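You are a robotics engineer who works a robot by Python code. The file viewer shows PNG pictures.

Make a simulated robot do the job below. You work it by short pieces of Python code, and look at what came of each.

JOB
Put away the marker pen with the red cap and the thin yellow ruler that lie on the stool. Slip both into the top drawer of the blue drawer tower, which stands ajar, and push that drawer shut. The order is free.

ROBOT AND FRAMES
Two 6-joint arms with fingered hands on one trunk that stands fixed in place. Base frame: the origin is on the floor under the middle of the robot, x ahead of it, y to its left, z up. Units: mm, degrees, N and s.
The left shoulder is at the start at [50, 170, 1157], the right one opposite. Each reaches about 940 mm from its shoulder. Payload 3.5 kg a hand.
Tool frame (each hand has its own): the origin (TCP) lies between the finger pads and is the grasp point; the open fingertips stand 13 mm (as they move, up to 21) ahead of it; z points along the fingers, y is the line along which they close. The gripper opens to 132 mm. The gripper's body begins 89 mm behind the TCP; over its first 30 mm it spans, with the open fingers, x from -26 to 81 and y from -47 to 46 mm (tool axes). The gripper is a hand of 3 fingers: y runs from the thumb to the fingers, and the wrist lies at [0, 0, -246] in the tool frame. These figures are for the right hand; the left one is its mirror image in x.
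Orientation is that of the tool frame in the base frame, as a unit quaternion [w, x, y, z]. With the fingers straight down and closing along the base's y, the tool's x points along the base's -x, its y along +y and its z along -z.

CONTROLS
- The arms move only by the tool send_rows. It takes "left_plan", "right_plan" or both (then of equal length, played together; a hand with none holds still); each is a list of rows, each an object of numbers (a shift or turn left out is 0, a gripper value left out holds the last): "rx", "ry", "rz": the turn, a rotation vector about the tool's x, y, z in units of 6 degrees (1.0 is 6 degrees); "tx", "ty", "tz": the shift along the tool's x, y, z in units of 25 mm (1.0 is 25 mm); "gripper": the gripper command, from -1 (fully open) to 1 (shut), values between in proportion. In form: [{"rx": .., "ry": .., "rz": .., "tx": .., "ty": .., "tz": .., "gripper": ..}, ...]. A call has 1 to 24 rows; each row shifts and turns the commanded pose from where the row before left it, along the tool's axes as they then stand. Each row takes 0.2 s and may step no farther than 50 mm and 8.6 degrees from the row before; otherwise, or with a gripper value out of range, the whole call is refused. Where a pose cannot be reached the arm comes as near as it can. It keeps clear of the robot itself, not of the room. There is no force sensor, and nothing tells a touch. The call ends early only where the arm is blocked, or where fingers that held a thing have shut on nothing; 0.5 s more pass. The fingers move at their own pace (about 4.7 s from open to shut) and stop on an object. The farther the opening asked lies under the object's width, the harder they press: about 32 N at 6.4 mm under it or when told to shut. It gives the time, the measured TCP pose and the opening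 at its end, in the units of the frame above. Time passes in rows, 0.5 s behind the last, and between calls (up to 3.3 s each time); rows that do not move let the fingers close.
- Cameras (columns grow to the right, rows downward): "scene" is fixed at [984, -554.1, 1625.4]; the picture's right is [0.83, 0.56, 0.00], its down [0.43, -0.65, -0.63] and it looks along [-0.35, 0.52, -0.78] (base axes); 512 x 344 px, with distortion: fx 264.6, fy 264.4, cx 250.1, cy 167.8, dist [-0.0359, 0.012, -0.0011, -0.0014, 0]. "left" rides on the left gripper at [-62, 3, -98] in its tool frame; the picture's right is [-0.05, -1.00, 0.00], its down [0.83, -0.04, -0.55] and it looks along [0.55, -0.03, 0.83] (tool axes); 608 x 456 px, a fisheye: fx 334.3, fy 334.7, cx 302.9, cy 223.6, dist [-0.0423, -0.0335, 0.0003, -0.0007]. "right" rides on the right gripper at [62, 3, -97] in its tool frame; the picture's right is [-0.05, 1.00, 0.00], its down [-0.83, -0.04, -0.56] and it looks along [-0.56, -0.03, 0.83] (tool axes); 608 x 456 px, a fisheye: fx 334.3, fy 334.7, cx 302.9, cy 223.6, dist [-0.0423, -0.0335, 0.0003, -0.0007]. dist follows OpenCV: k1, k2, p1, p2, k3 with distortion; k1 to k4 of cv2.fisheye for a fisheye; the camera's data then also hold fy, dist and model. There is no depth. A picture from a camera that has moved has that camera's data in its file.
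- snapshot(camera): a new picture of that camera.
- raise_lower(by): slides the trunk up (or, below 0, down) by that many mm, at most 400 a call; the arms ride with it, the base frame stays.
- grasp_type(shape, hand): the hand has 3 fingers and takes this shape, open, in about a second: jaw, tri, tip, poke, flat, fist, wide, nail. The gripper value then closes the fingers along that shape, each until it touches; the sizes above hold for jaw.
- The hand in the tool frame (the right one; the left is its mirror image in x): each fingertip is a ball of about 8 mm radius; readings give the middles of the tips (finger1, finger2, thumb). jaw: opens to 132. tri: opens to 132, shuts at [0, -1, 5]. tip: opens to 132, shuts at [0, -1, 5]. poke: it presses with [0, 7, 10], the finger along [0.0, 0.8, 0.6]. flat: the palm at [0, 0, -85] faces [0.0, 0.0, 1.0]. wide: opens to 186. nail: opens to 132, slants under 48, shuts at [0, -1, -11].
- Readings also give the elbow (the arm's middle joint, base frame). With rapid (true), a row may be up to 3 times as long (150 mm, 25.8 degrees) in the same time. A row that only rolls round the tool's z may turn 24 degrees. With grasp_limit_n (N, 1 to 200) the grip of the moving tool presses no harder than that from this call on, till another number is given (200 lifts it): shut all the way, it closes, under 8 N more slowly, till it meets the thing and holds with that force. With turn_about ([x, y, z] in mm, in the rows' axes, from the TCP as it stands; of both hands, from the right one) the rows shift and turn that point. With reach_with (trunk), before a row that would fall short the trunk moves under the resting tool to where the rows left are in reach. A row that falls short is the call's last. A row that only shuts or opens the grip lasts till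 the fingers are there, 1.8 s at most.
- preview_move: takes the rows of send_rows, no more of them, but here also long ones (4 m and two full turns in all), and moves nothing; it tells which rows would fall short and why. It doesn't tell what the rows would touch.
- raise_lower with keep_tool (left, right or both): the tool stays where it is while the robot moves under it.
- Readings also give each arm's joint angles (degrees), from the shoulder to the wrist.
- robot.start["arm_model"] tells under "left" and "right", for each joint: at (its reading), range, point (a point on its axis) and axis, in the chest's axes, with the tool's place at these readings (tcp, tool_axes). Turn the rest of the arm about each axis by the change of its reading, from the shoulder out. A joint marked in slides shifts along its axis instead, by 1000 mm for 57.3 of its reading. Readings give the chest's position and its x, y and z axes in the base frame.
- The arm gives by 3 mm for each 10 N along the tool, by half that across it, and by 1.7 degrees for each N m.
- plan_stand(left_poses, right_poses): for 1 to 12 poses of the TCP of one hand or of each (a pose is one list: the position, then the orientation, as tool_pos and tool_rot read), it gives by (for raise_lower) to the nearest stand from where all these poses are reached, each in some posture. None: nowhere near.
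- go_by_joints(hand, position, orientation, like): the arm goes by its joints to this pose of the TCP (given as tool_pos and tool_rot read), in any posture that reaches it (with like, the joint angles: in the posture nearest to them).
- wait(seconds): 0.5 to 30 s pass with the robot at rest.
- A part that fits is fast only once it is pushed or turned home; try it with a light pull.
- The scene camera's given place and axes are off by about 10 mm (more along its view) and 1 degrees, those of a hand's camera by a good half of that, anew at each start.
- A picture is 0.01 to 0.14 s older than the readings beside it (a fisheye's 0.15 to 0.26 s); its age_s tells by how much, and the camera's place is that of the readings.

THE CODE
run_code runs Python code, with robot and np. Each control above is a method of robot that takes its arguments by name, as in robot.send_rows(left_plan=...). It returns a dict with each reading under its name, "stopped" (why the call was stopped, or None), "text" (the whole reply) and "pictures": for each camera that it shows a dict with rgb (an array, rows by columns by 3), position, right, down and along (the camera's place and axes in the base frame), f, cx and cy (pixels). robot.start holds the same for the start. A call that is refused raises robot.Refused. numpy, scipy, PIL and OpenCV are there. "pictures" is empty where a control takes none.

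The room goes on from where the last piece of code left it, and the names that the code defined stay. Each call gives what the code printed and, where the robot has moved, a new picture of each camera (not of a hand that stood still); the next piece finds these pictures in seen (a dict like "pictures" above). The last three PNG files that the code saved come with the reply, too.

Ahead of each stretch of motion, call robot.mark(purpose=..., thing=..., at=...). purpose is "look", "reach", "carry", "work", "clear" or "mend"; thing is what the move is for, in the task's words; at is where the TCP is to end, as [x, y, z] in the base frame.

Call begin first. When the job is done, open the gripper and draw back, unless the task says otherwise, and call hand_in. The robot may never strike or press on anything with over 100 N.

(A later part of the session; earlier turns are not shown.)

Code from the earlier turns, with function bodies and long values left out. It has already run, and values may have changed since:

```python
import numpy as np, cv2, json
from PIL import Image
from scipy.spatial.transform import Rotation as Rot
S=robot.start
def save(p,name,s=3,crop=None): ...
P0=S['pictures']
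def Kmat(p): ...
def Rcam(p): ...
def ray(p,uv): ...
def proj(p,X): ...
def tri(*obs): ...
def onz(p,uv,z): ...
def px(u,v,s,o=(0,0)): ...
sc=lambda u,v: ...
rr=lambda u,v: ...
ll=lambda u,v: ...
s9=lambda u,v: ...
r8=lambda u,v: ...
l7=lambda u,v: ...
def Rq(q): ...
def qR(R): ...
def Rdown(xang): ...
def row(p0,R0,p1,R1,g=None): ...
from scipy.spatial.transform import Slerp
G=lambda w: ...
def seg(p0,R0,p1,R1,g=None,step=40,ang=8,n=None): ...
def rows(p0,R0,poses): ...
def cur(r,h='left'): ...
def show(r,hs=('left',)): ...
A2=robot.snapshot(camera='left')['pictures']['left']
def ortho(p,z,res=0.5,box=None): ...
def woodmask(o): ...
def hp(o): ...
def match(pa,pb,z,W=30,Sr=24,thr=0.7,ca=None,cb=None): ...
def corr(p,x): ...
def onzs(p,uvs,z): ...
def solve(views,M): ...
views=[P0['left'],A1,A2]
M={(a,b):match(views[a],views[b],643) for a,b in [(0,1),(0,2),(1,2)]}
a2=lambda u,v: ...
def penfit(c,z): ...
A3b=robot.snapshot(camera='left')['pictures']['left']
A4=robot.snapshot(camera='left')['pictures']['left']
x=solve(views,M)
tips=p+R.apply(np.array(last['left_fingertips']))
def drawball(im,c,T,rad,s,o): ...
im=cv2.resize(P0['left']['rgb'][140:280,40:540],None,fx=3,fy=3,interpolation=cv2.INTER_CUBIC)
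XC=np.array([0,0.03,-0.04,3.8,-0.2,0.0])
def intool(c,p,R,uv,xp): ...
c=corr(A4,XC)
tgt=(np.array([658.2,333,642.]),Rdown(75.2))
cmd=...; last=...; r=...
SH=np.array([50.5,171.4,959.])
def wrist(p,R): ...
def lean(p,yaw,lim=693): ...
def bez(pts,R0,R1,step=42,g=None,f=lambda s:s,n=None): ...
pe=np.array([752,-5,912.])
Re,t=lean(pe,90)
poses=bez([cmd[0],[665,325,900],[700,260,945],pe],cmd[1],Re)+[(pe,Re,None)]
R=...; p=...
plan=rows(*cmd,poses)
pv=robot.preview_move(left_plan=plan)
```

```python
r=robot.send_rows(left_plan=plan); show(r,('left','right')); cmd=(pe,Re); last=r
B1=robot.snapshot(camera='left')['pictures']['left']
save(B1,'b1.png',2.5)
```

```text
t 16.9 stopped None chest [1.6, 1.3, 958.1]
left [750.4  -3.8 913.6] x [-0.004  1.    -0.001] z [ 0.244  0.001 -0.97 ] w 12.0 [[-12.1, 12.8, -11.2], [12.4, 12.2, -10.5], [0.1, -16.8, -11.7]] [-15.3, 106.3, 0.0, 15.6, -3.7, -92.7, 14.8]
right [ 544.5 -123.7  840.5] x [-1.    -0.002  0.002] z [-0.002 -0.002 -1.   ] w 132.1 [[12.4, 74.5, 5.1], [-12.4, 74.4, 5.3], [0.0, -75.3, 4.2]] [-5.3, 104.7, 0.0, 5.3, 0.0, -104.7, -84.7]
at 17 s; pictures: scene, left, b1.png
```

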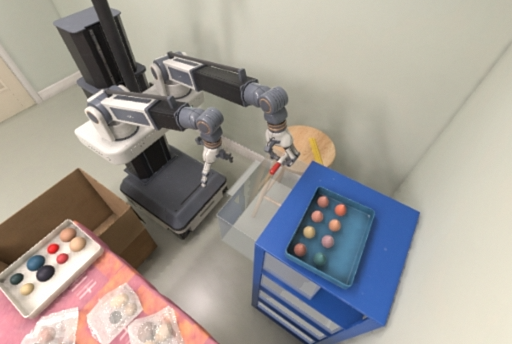

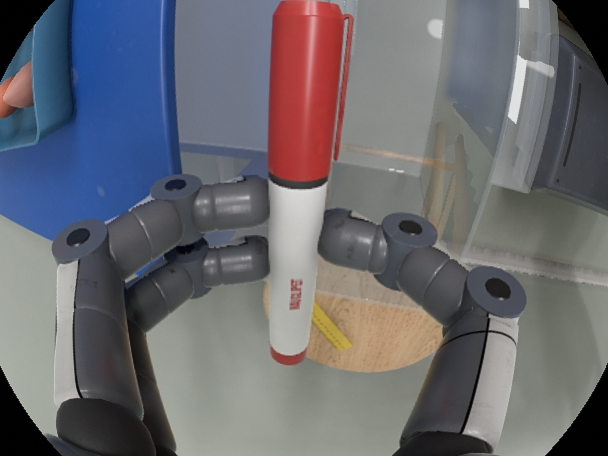

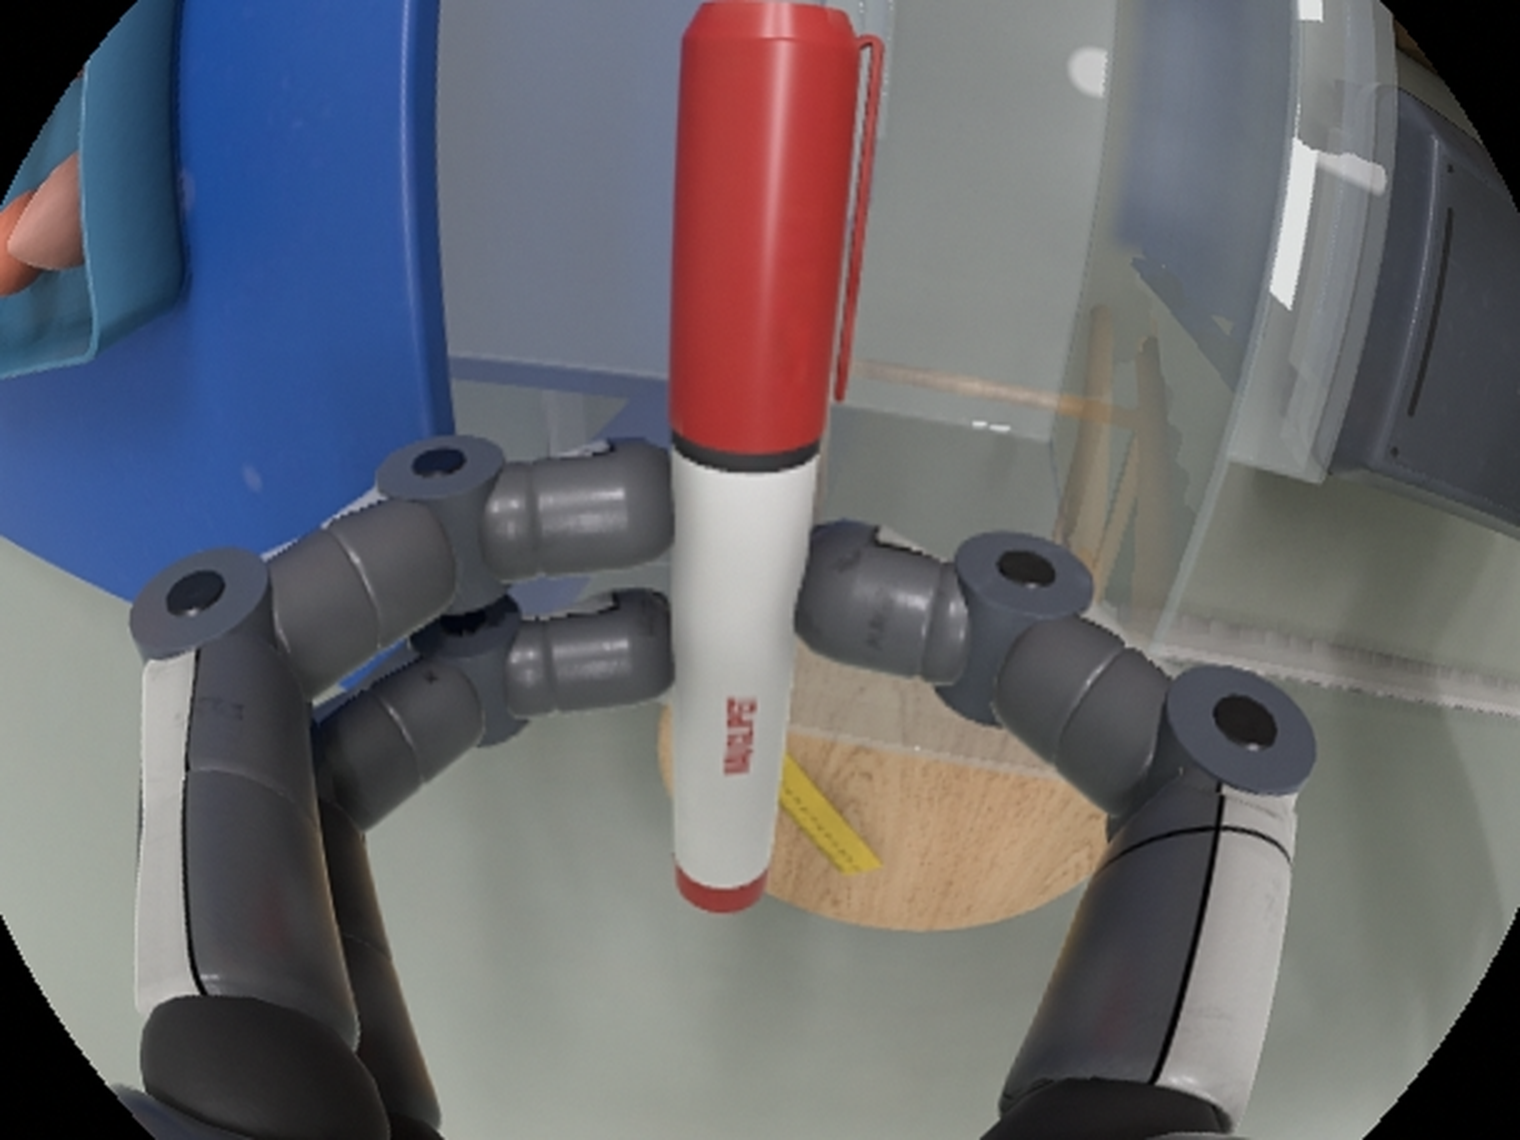

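```python
cb=corr(B1,XC);b1=lambda u,v:(cb,px(u,v,2.5))
for z in (865,872,880):
    print(z,'tower edge',[onz(*b1(*q),z).round() for q in [(438,20),(440,250),(455,420)]],'front wall',[onz(*b1(*q),z).round() for q in [(1290,30),(1262,270),(1215,470),(1155,635)]],'side',onz(*b1(900,745),z).round())
for z in (660,670,680): print(z,'floor',[onz(*b1(*q),z).round() for q in [(1115,20),(1085,250),(1050,440),(850,405)]])
print('handle',[onz(*b1(*q),860).round() for q in [(1325,480),(1395,100),(1232,460)]])
R1=robot.snapshot(camera='right')['pictures']['right'];S1=robot.snapshot(camera='scene')['pictures']['scene']
acc=np.mean([robot.snapshot(camera='scene')['pictures']['scene']['rgb'] for i in range(4)],axis=0).astype(np.uint8)
im=cv2.resize(acc[70:200,140:310],None,fx=9,fy=9,interpolation=cv2.INTER_CUBIC)
for h,sh in (('left',SH),('right',SH*[1,-1,1]+[0,3,0])):
    p,R=cur(last,h);w=wrist(p,R);d=(w-sh)/np.linalg.norm(w-sh)
    for T,rad in ((w,35),(w-70*d,42),(w+R.apply([0,0,55]),36),(p,3)): drawball(im,S1,T,rad,9,np.array([140,70]))
Image.fromarray(im).save('s.png')
save(R1,'r1.png',2.5)
```

```text
865 tower edge [array([829., -83., 865.]), array([828., -32., 865.]), array([828.,   8., 865.])] front wall [array([670., -99., 865.]), array([670., -50., 865.]), array([670., -10., 865.]), array([670.,  30., 865.])] side [719.  75. 865.]
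872 tower edge [array([824., -82., 872.]), array([823., -34., 872.]), array([823.,   4., 872.])] front wall [array([673., -97., 872.]), array([673., -51., 872.]), array([672., -13., 872.]), array([673.,  25., 872.])] side [719.  68. 872.]
880 tower edge [array([818., -81., 880.]), array([818., -36., 880.]), array([817.,  -0., 880.])] front wall [array([676., -95., 880.]), array([676., -52., 880.]), array([676., -16., 880.]), array([676.,  20., 880.])] side [720.  60. 880.]
660 floor [array([ 670., -117.,  660.]), array([671., -12., 660.]), array([670.,  77., 660.]), array([762.,  77., 660.])]
670 floor [array([ 672., -116.,  670.]), array([673., -14., 670.]), array([672.,  73., 670.]), array([761.,  73., 670.])]
680 floor [array([ 673., -114.,  680.]), array([675., -15., 680.]), array([674.,  68., 680.]), array([760.,  69., 680.])]
handle [array([641., -12., 860.]), array([642., -96., 860.]), array([665., -11., 860.])]
at 17 s; pictures: s.png, r1.png
```

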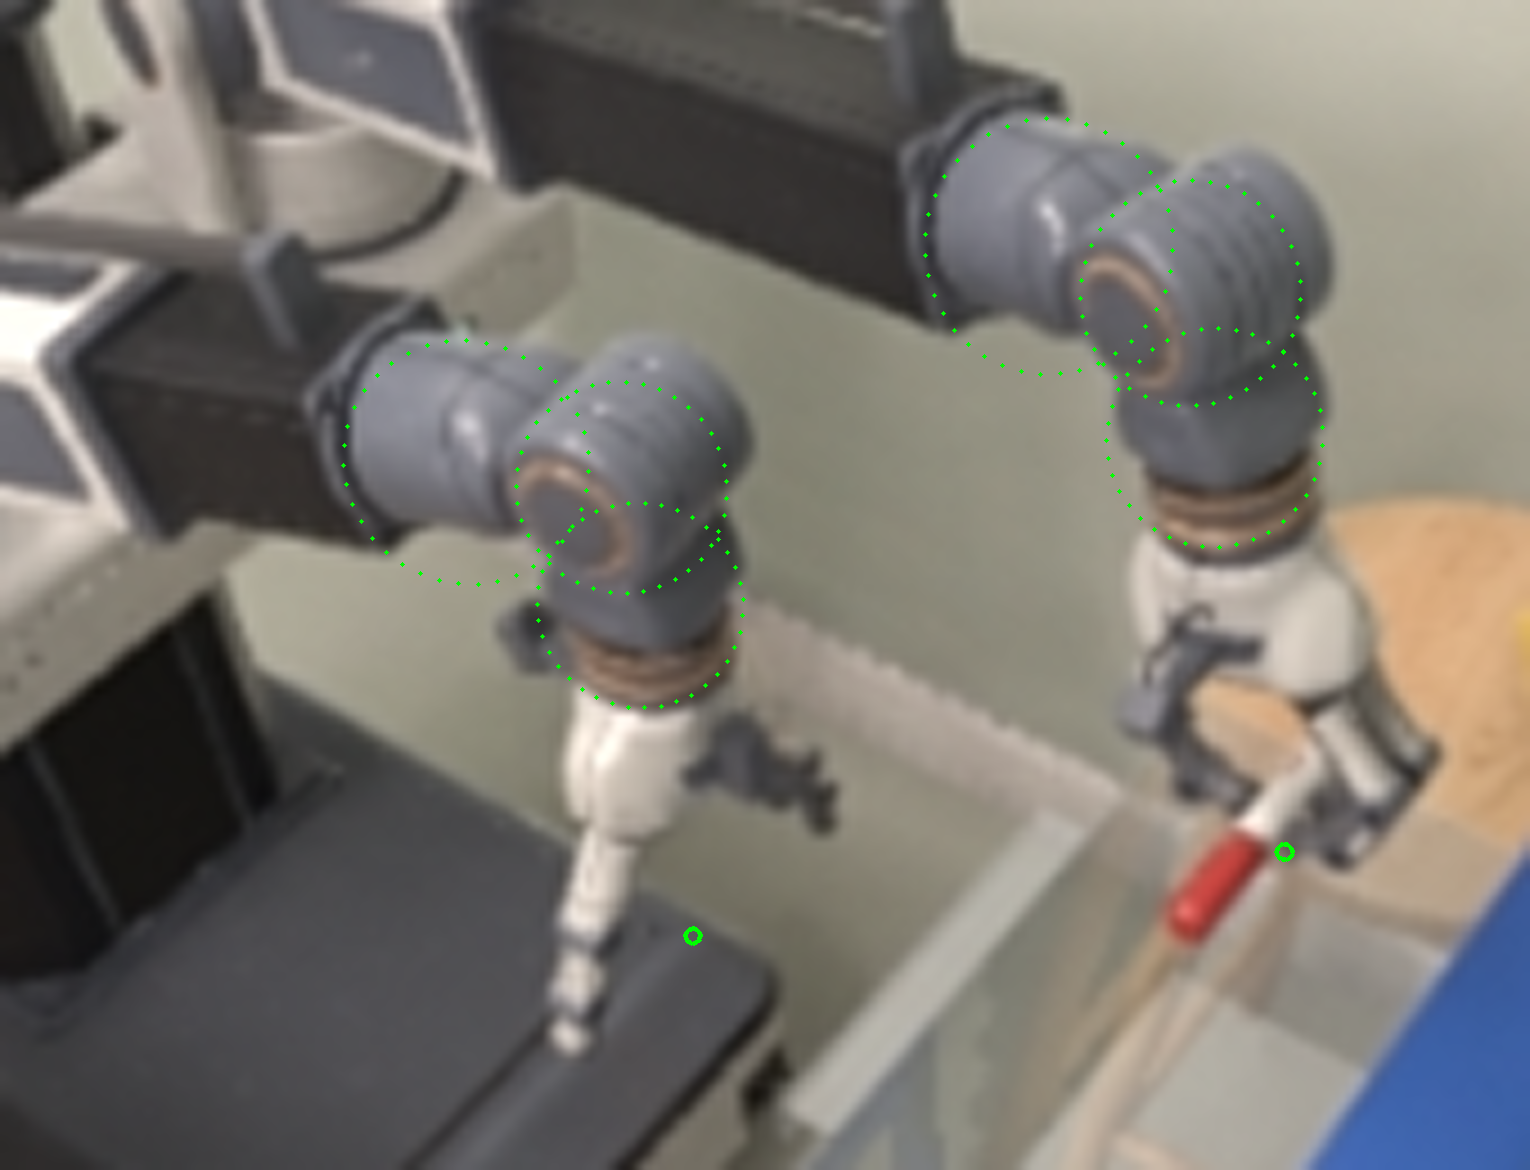

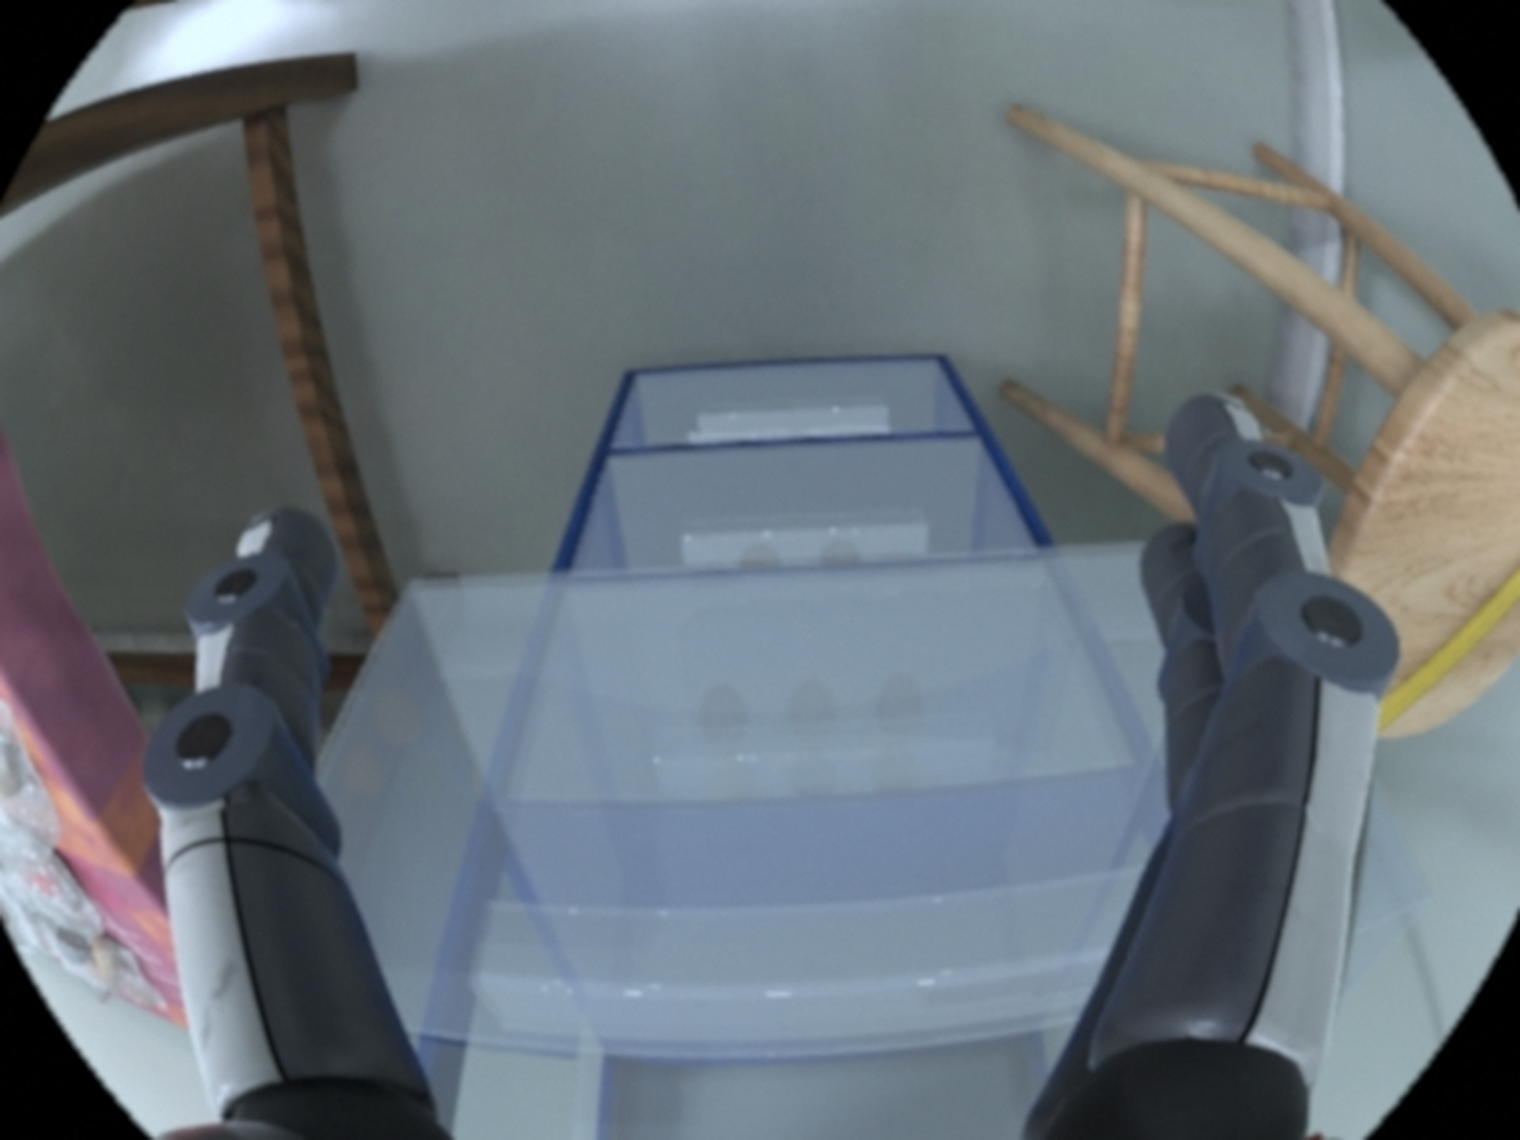

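```python
r1=lambda u,v:(R1,px(u,v,2.5))
def onx(p,uv,xp):
    o,d=ray(p,uv); return (o+d*(xp-o[0])/d[0]).round(1)
print('bottom corner',tri(r1(410,581),rr(520,398)),onx(*r1(410,581),665),onx(*r1(800,561),665),'top',onx(*r1(760,1056),665),onx(*r1(1432,905),665))
print('handle lip low',onx(*r1(750,910),641),'high',onx(*r1(778,993),641), 'shelf front',onx(*r1(800,797),825))
def clear(p,R):
    # hand outline in tool y,z
    th=np.array([[-18,-3],[-46,-12],[-65,-48],[-47,-90],[-47,-138],[-36,-160],[-38,-246]],float);fi=np.array([[14,-3],[42,-12],[58,-50],[47,-90],[47,-138],[36,-160],[38,-280]],float)
    def dense(a): return np.vstack([np.linspace(a[i],a[i+1],20) for i in range(len(a)-1)])
    W=lambda a:p+R.apply(np.c_[np.zeros(len(a)),a])
    T,F=W(dense(th)),W(dense(fi))
    dT=np.min(np.where(T[:,2]<865,T[:,0]-670,np.hypot(T[:,0]-670,T[:,2]-865)));dF=np.min(np.hypot(np.minimum(F[:,0]-823,0),np.maximum(abs(F[:,2]-872)-6,0)))
    return round(dT),round(dF)
def inpath(y0,y1,zs=(892,860,828,795,760,725,698,682),xs=(755,757,758,759,760,760,760,760)):
    out=[]
    for i,(z,xx) in enumerate(zip(zs,xs)):
        p=np.array([xx,y0+(y1-y0)*min(1,(i+1)/2),z],float);R,t=lean(p,90,694);out.append((p,R,None));print(p,round(t,1),wrist(p,R).round(),clear(p,R))
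    return out
poses=inpath(-5,-16);poses.append(poses[-1])
plan=rows(*cmd,poses);print(robot.preview_move(left_plan=plan)['text'])
```

```text
bottom corner (array([ 665.4, -278.2,  670.1]), [0.3, 0.3]) [ 665.  -278.4  670.3] [ 665.  -114.2  667.7] top [ 665.  -130.4  867.8] [665.   72.4 869.4]
handle lip low [ 641.  -131.4  840.7] high [ 641.  -125.5  862.3] shelf front [ 825.  -116.6  652.8]
[755.  -10.5 892. ] 13.5 [ 698.  -10. 1131.] (47, 46)
[757. -16. 860.] 12.6 [ 703.  -16. 1100.] (28, 28)
[758. -16. 828.] 11.4 [ 709.  -16. 1069.] (15, 20)
[759. -16. 795.] 10.5 [ 714.  -16. 1037.] (16, 19)
[760. -16. 760.] 10.0 [ 717.  -16. 1003.] (18, 33)
[760. -16. 725.] 9.7 [719. -16. 968.] (18, 39)
[760. -16. 698.] 9.8 [718. -16. 941.] (18, 47)
[760. -16. 682.] 9.9 [718. -16. 925.] (18, 56)
every row is in reach
left fingertips at the last pose, as now bent (base frame): [[771.0, -28.0, 696.0], [771.0, -4.0, 696.0], [741.0, -16.0, 692.0]]
at 17 s; pictures: scene
```

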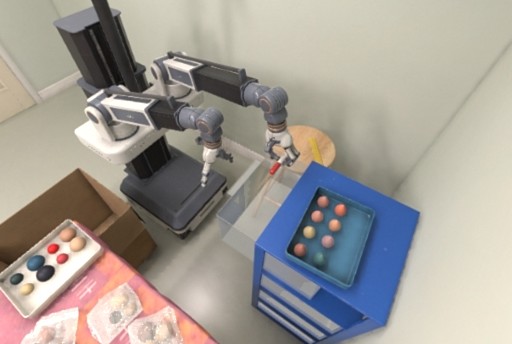

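```python
r=robot.send_rows(left_plan=plan); show(r); cmd=poses[-1][:2]; last=r
B2=robot.snapshot(camera='left')['pictures']['left'];R2=robot.snapshot(camera='right')['pictures']['right'];S2=robot.snapshot(camera='scene')['pictures']['scene']
save(B2,'b1.png',2.5);save(R2,'r1.png',2.5);save(S2,'s.png',7,(190,110,350,270))
```

```text
t 19.5 stopped None chest [1.7, 1.3, 958.1]
left [760.1 -15.3 682.3] x [-0.004  1.    -0.002] z [ 0.173 -0.001 -0.985] w 12.0 [[-12.1, 12.8, -11.2], [12.4, 12.2, -10.5], [0.1, -16.8, -11.7]] [-15.6, 87.3, 0.0, 15.6, -2.8, -77.7, 16.1]
at 20 s; pictures: scene, left, b1.png, r1.png, s.png
```

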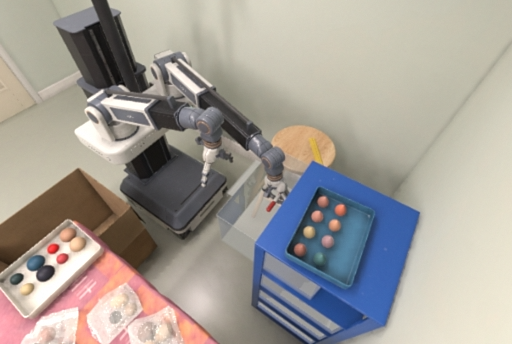

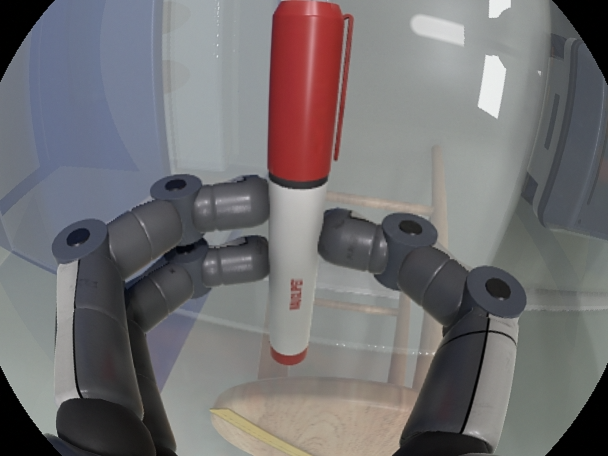

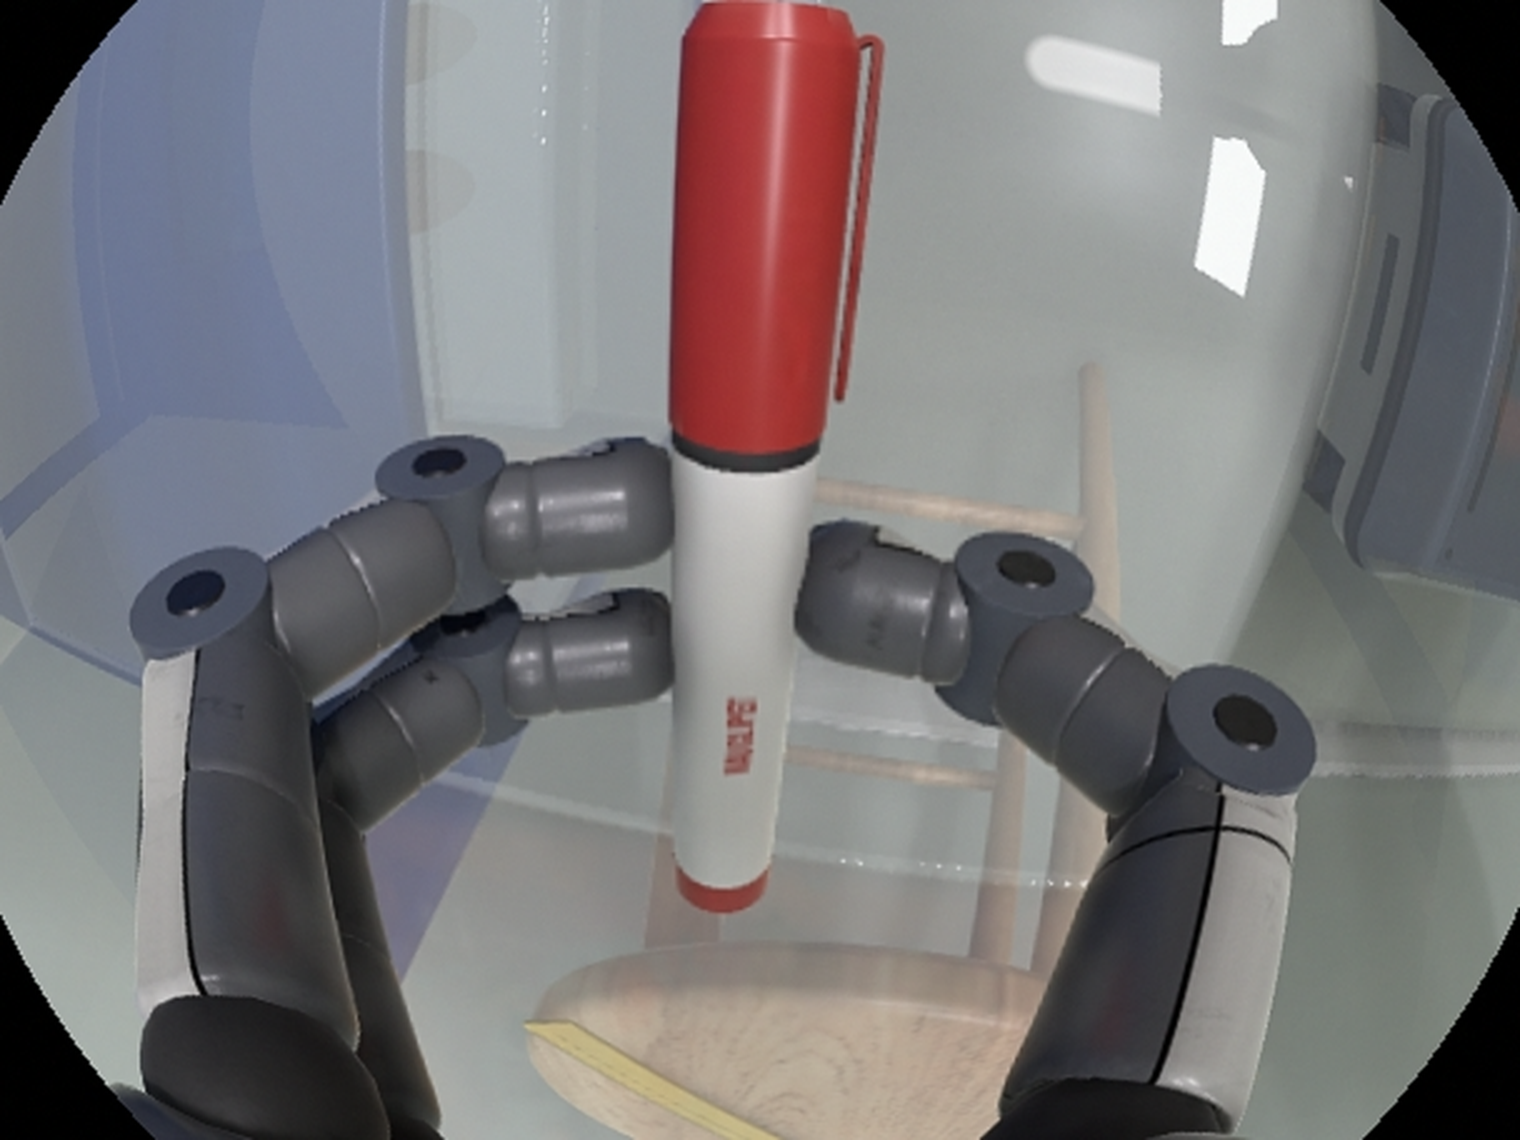

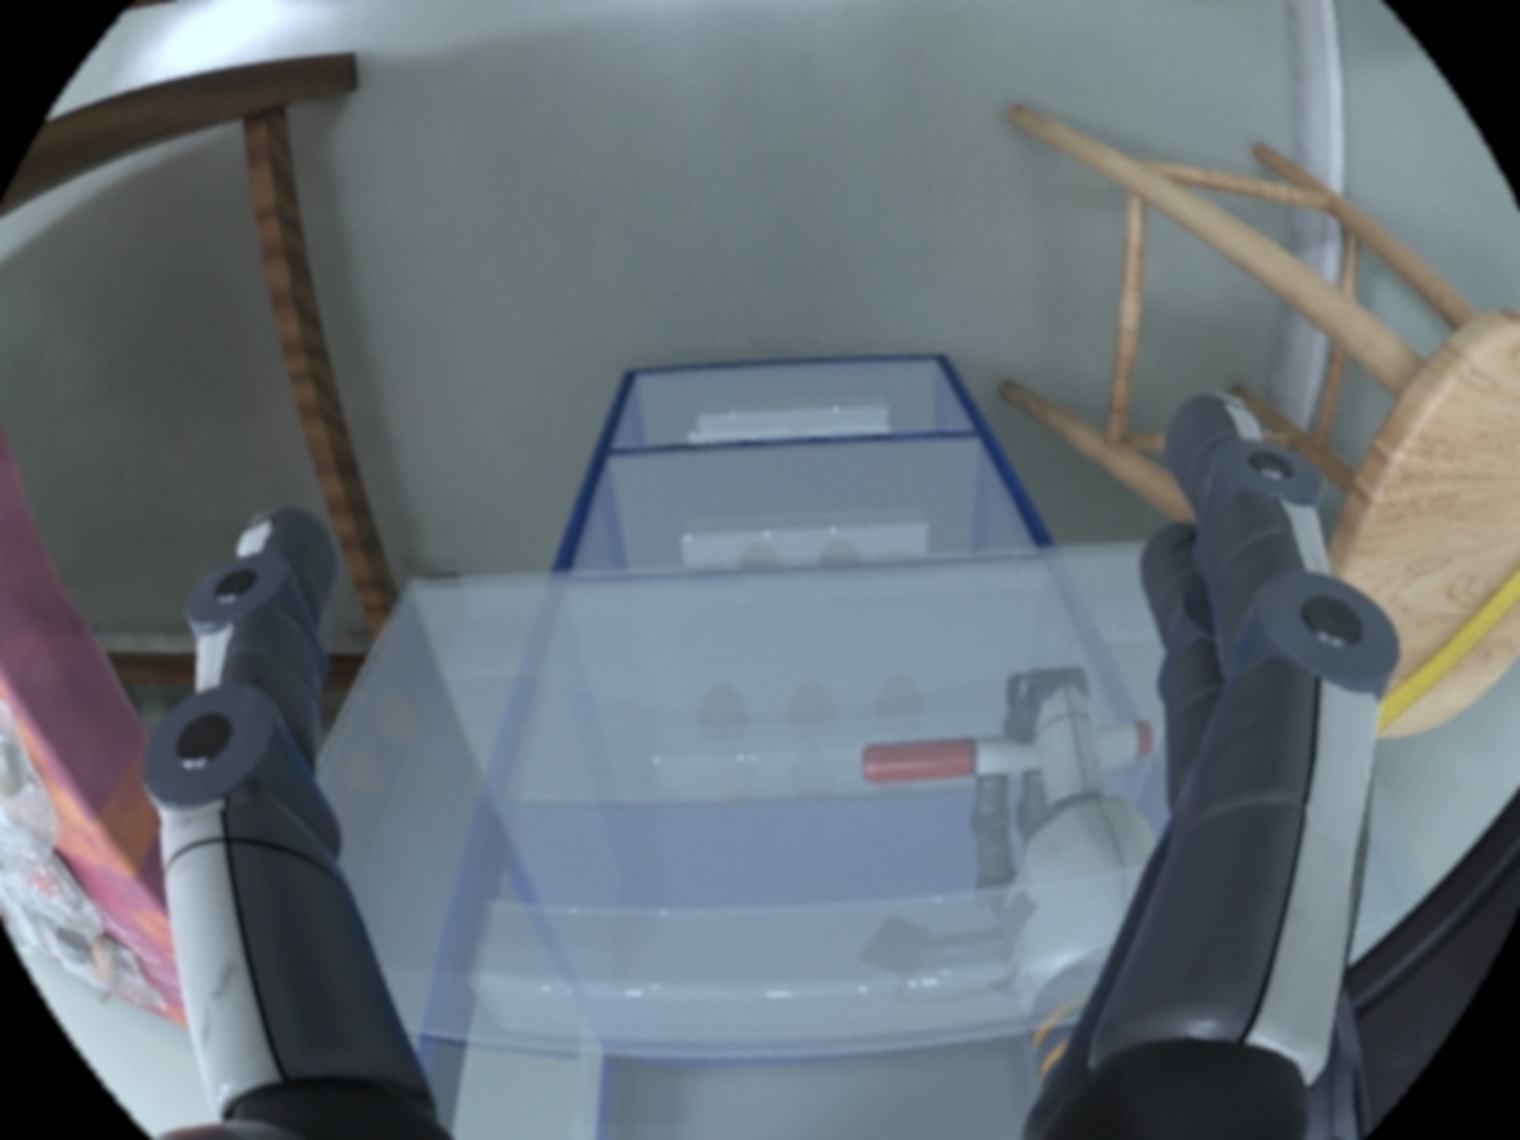

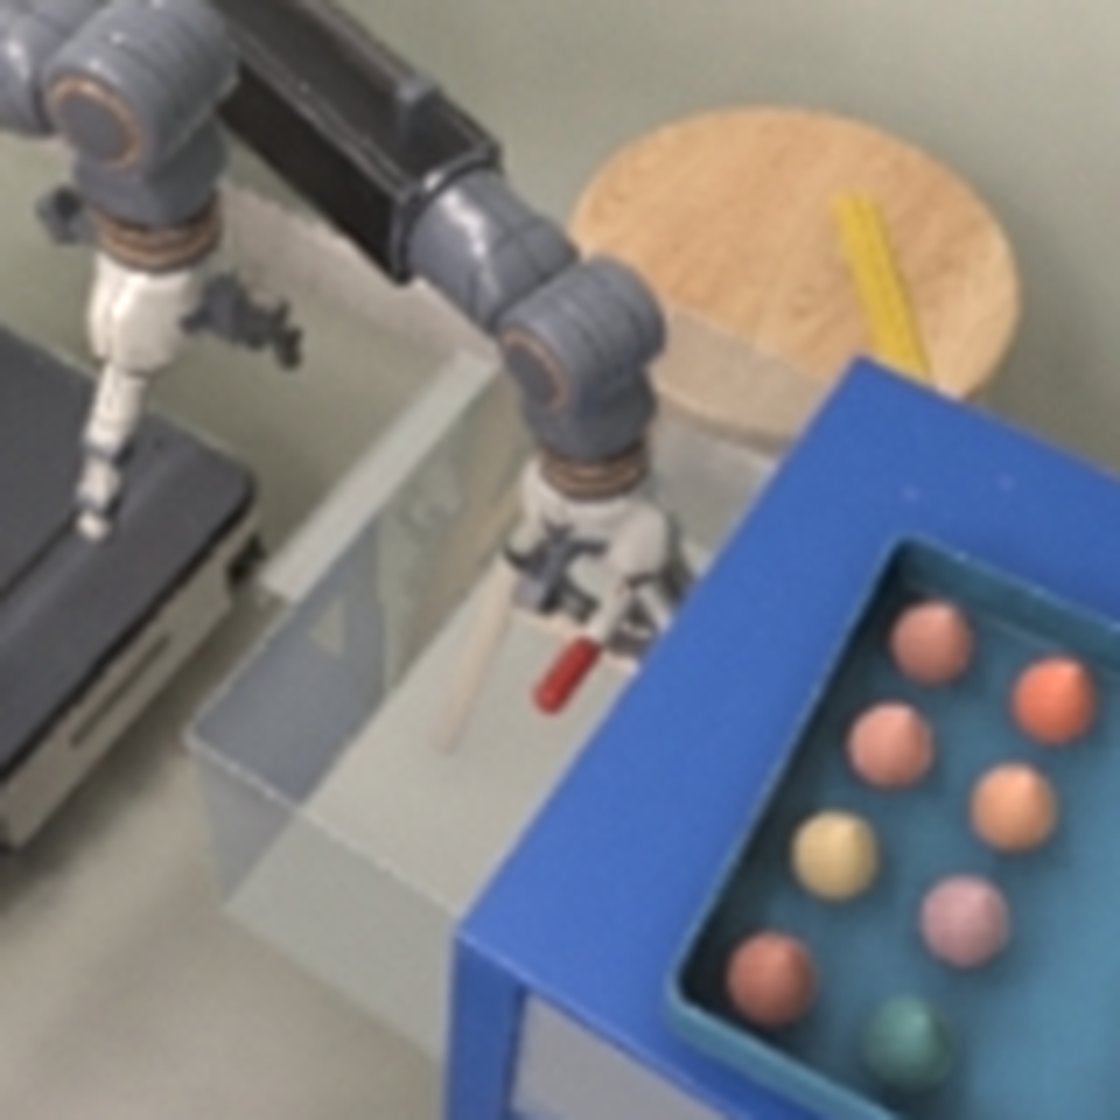

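```python
cb2=corr(B2,XC);b2=lambda u,v:(cb2,px(u,v,2.5))
for z in (655,660,665,670): print(z,onz(*b1(990,426),z).round(1),onz(*b2(900,868),z).round(1),onz(*b2(550,806),z).round(1),'front',onz(*b2(1340,330),z).round(1),onz(*b1(1085,250),z).round(1),'shelf',onz(*b2(405,150),z).round(1))
p,R=cur(last);ring=p+R.apply([-18.5,-1.5,-10.5]);print(ring,onx(R2,px(975,756,2.5),ring[0]))
```

```text
655 [698.2  77.7 655. ] [718.1  91.5 655. ] [809.2  91.7 655. ] front [663.1 -56.6 655. ] [670.6 -11.3 655. ] shelf [824.4 -67.6 655. ]
660 [698.6  75.7 660. ] [719.1  84.7 660. ] [806.5  84.9 660. ] front [666.2 -57.5 660. ] [671.3 -12.1 660. ] shelf [821.1 -68.  660. ]
665 [699.   73.6 665. ] [720.   77.9 665. ] [803.8  78.1 665. ] front [669.4 -58.4 665. ] [672.1 -12.9 665. ] shelf [817.8 -68.4 665. ]
670 [699.4  71.6 670. ] [720.9  71.1 670. ] [801.1  71.3 670. ] front [672.5 -59.2 670. ] [672.9 -13.7 670. ] shelf [814.5 -68.9 670. ]
[756.87923736 -33.79542096 692.41415303] [756.9 -38.3 692.8]
at 20 s; pictures: none, as the robot has not moved
```

```python
pt=np.array([760,-16,668.]);Rt,t=lean(pt,90,694.5);print(t)
r=robot.send_rows(left_plan=rows(*cmd,seg(*cmd,pt,Rt,n=3))); show(r); cmd=(pt,Rt)
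robot.mark(purpose='clear',thing='marker pen with the red cap',at=[752,-5,912])
r=robot.send_rows(left_plan=[{'gripper':G(28)}]); show(r); last=r
```

```text
10.0
t 20.6 stopped None chest [1.7, 1.3, 958.1]
left [759.8 -14.3 669.6] x [-0.004  1.    -0.002] z [ 0.173 -0.001 -0.985] w 12.0 [[-12.1, 12.8, -11.2], [12.4, 12.2, -10.5], [0.1, -16.8, -11.7]] [-15.5, 86.3, 0.0, 15.6, -2.8, -76.6, 16.1]
t 21.8 stopped None chest [1.7, 1.3, 958.1]
left [759.7 -14.4 669.7] x [-0.004  1.    -0.002] z [ 0.173 -0.001 -0.985] w 25.1 [[-11.7, 21.9, -9.5], [12.3, 22.5, -10.8], [-0.1, -23.1, -12.6]] [-15.6, 86.3, 0.0, 15.6, -2.8, -76.6, 16.1]
at 22 s; pictures: scene, left
```

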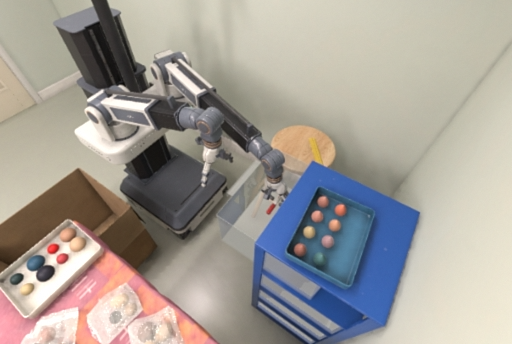

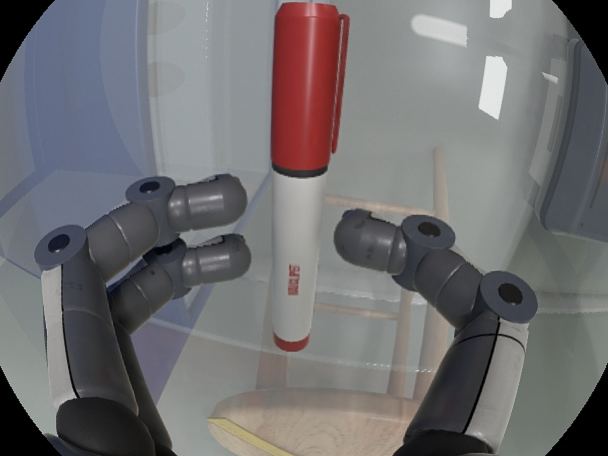

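```python
ZS=645.5
def rulerfit(c,z,box=(600,900,200,500)):
    o=ortho(c,z,0.25,box);h=cv2.cvtColor(o,cv2.COLOR_RGB2HSV);m=((h[...,0]>19)&(h[...,0]<34)&(h[...,1]>135)&(h[...,2]>70)).astype(np.uint8)
    m=cv2.morphologyEx(m,cv2.MORPH_OPEN,np.ones((5,5)));i,j=np.nonzero(m);P=np.c_[box[0]+j*.25,box[3]-i*.25].astype(np.float32)
    (cx,cy),(w,hh),a=cv2.minAreaRect(P)
    if w<hh:w,hh,a=hh,w,a+90
    return np.round([cx,cy,w,hh,a%180],1)
for v in (A2,A3b): print(rulerfit(corr(v,XC),ZS+2))
p,R=np.array([638.6,333.6,830.8]),Rdown(100.1);c=corr(A2,XC)
print('thumb DIP',intool(c,p,R,(448.5,229.5),-9.5),intool(c,p,R,(422,226),-9.5),'finger DIP',intool(c,p,R,(129.5,190),-21))
save(A4,'a4.png',9,(120,300,280,400))
save(A4,'a5.png',12,(0,180,70,270))
```

```text
[775.8 348.5 210.4  35.6 128.7]
[775.  348.8 212.7  36.4 128.8]
thumb DIP [ -9.5 -48.  -18.5] [ -9.5 -39.1 -17.3] finger DIP [-21.   46.8 -22.9]
at 22 s; pictures: a4.png, a5.png
```

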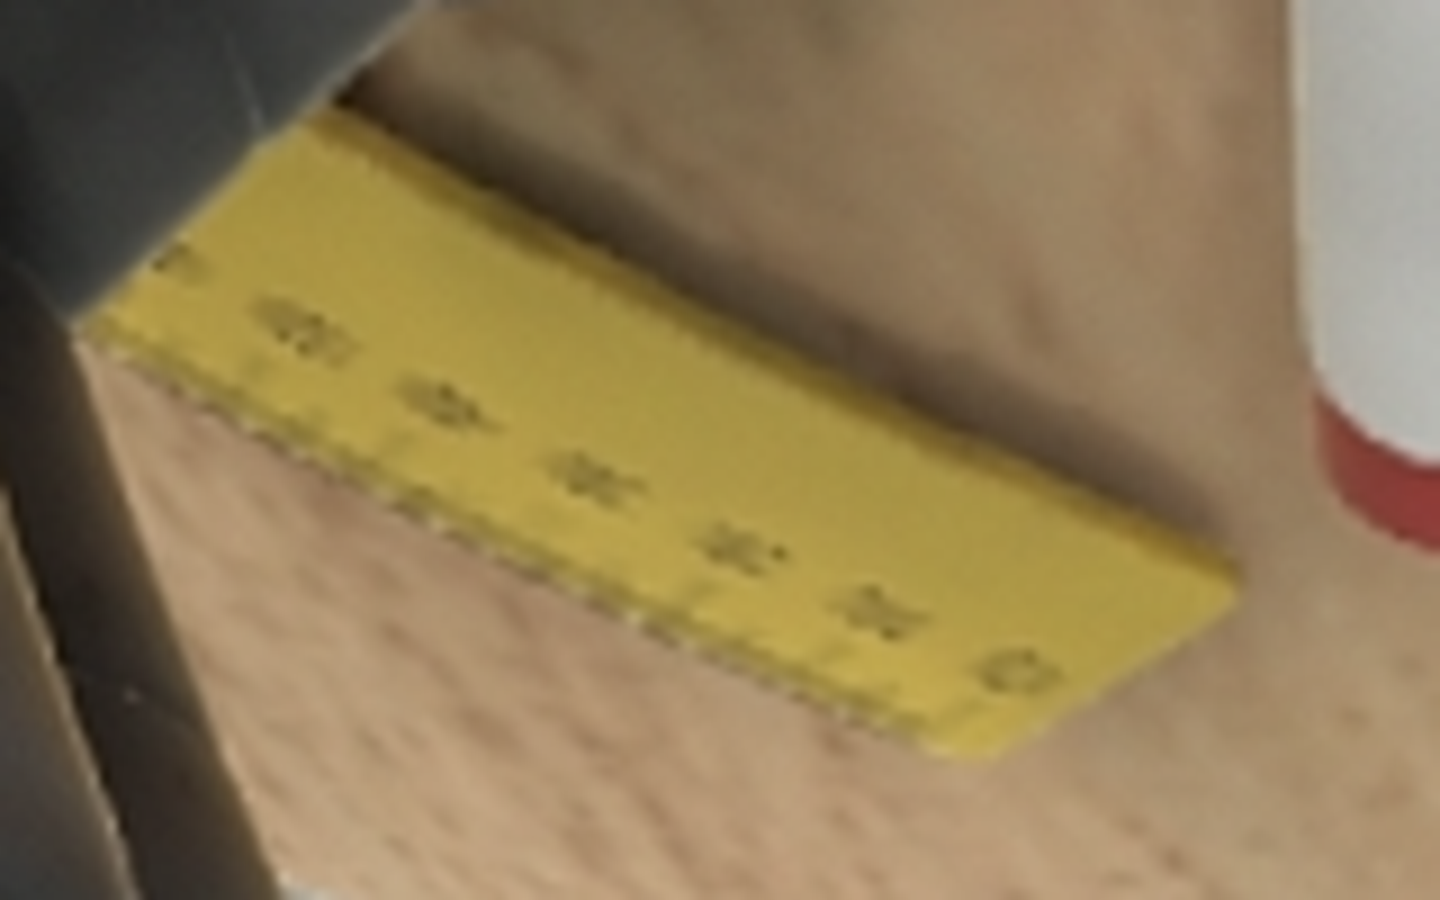

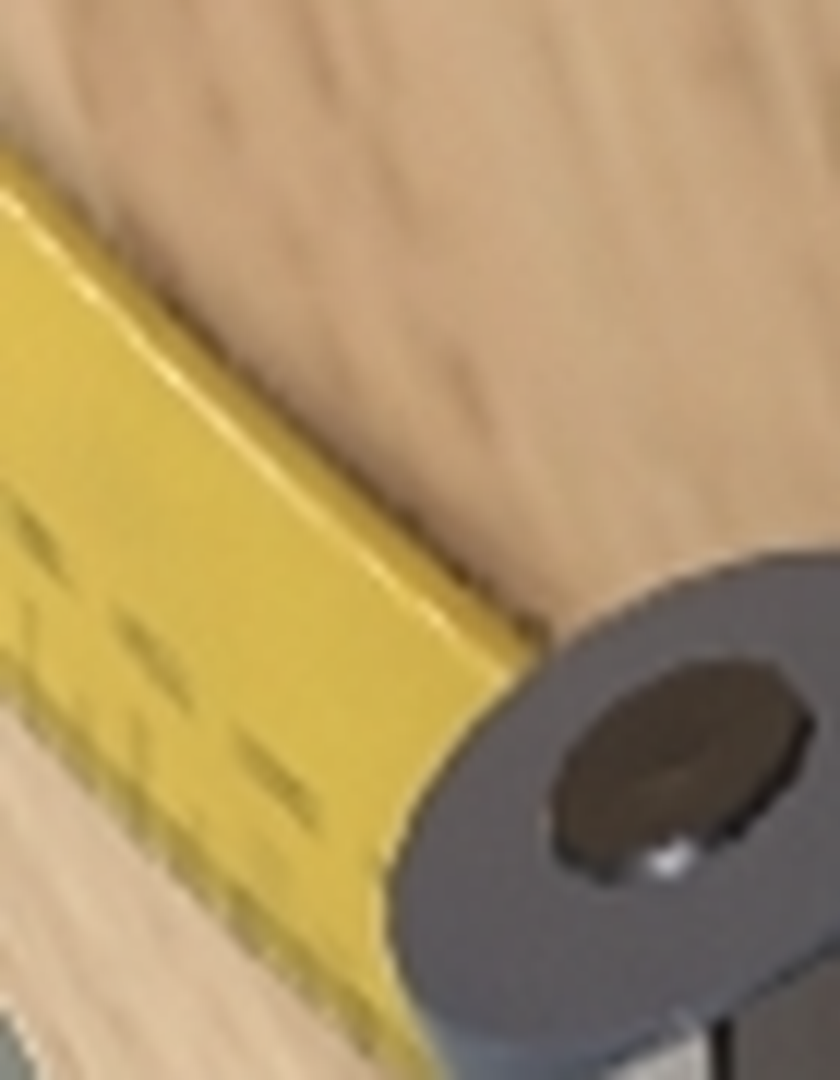

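```python
RC=np.array([775.5,348.8]);YAW=128.7
ux=np.array([np.cos(np.radians(YAW)),np.sin(np.radians(YAW)),0]);un=np.array([ux[1],-ux[0],0])
TH=np.array([-0.3,-31.5,-12.])
def Rtilt(ac,al): # lean outward across the ruler by ac, toward its far end by al
    d=np.radians(ac)*un-np.radians(al)*ux
    return Rot.from_rotvec(np.cross([0,0,-1],d))*Rdown(YAW)
T0=np.r_[RC,ZS+2.2+9.5]-4*un
for ac,al in [(14,12),(14,15),(15,12),(16,10)]:
    R=Rtilt(ac,al);p=T0-R.apply(TH);print(ac,al,p.round(),np.linalg.norm(wrist(p,R)-SH).round(1),(p+R.apply([[12,29,-11],[-12,29,-11],[0,-50,-19],[9,-50,-19]]))[:,2].round(1)-[8,8,9,9])
Rp=Rtilt(15,12);pp=T0+[0,0,16]-Rp.apply(TH)
outp=inpath(-16,-16,zs=(685,722,765,810,855,892),xs=(760,760,760,758.5,757,753))
arc=bez([outp[-1][0],[748,-10,950],[760,300,960],pp+[0,0,120],pp],outp[-1][1],Rp,step=44,g=G(44.5))
poses=outp+arc+[arc[-1]]
for p,R,g in poses: print(p.round(),round(np.linalg.norm(wrist(p,R)-SH)))
plan=rows(*cmd,poses);print(len(plan),robot.preview_move(left_plan=plan)['text'])
```

```text
14 12 [799. 366. 653.] 703.1 [660.2 665.2 650.3 648.5]
14 15 [800. 366. 653.] 699.2 [659.6 665.7 650.3 647.9]
15 12 [799. 366. 654.] 699.4 [661.3 666.2 650.  648.1]
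16 10 [799. 367. 654.] 698.6 [662.7 666.9 649.7 648.2]
[760. -16. 685.] 9.9 [718. -16. 928.] (18, 54)
[760. -16. 722.] 9.7 [719. -16. 965.] (18, 39)
[760. -16. 765.] 10.1 [ 717.  -16. 1007.] (18, 31)
[758.5 -16.  810. ] 10.9 [ 712.  -16. 1052.] (16, 17)
[757. -16. 855.] 12.3 [ 705.  -16. 1096.] (25, 27)
[753. -16. 892.] 13.4 [ 696.  -16. 1132.] (45, 48)
[760. -16. 685.] 694
[760. -16. 722.] 694
[760. -16. 765.] 694
[758. -16. 810.] 694
[757. -16. 855.] 694
[753. -16. 892.] 694
[752.  -4. 908.] 693
[753.  35. 922.] 687
[755.  76. 925.] 681
[758. 117. 923.] 677
[761. 158. 916.] 674
[766. 197. 904.] 673
[770. 235. 887.] 674
[776. 270. 865.] 677
[781. 300. 838.] 680
[787. 326. 806.] 685
[792. 346. 770.] 689
[796. 359. 731.] 694
[799. 365. 691.] 697
[799. 366. 670.] 698
[799. 366. 670.] 698
21 every row is in reach
left fingertips at the last pose, as now bent (base frame): [[819.0, 371.0, 689.0], [804.0, 390.0, 685.0], [778.0, 352.0, 677.0]]
at 22 s; pictures: scene
```

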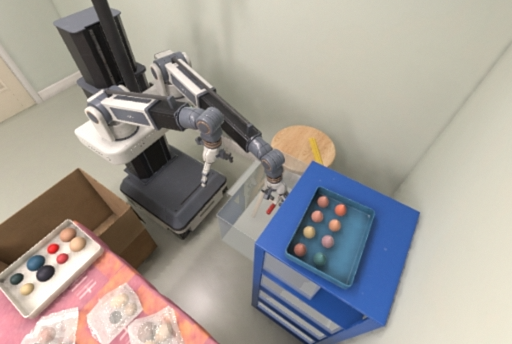

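```python
TH=np.array([-0.1,-23.7,-12.2])
Rp=Rtilt(15,12);pp=T0+[0,0,14]-Rp.apply(TH);print(pp,np.linalg.norm(wrist(pp-[0,0,17],Rp)-SH))
arc=bez([outp[-1][0],[748,-10,950],[760,300,960],pp+[0,0,120],pp],outp[-1][1],Rp,step=44)
plan=rows(*cmd,outp+arc+[arc[-1]]);pv=robot.preview_move(left_plan=plan)['text'];print(pv)
assert pv.startswith('every')
robot.mark(purpose='reach',thing='thin yellow ruler',at=[float(v) for v in (pp-[0,0,14]).round()])
r=robot.send_rows(left_plan=plan); show(r); cmd=(pp,Rp); last=r
C1=robot.snapshot(camera='left')['pictures']['left'];save(C1,'c1.png',2.5)
```

```text
[793.79909033 361.19741878 665.74777035] 693.2700290934713
every row is in reach
left fingertips at the last pose, as now bent (base frame): [[813.0, 366.0, 684.0], [799.0, 385.0, 680.0], [773.0, 347.0, 672.0]]
t 26.2 stopped None chest [1.7, 1.8, 958.1]
left [792.8 361.2 667.9] x [-0.591  0.779 -0.208] z [ 0.332  0.    -0.943] w 25.3 [[-11.7, 21.9, -9.5], [12.3, 22.5, -10.8], [-0.1, -23.1, -12.6]] [16.1, 85.2, 0.0, 15.5, 5.7, -66.4, 21.3]
at 26 s; pictures: scene, left, c1.png
```

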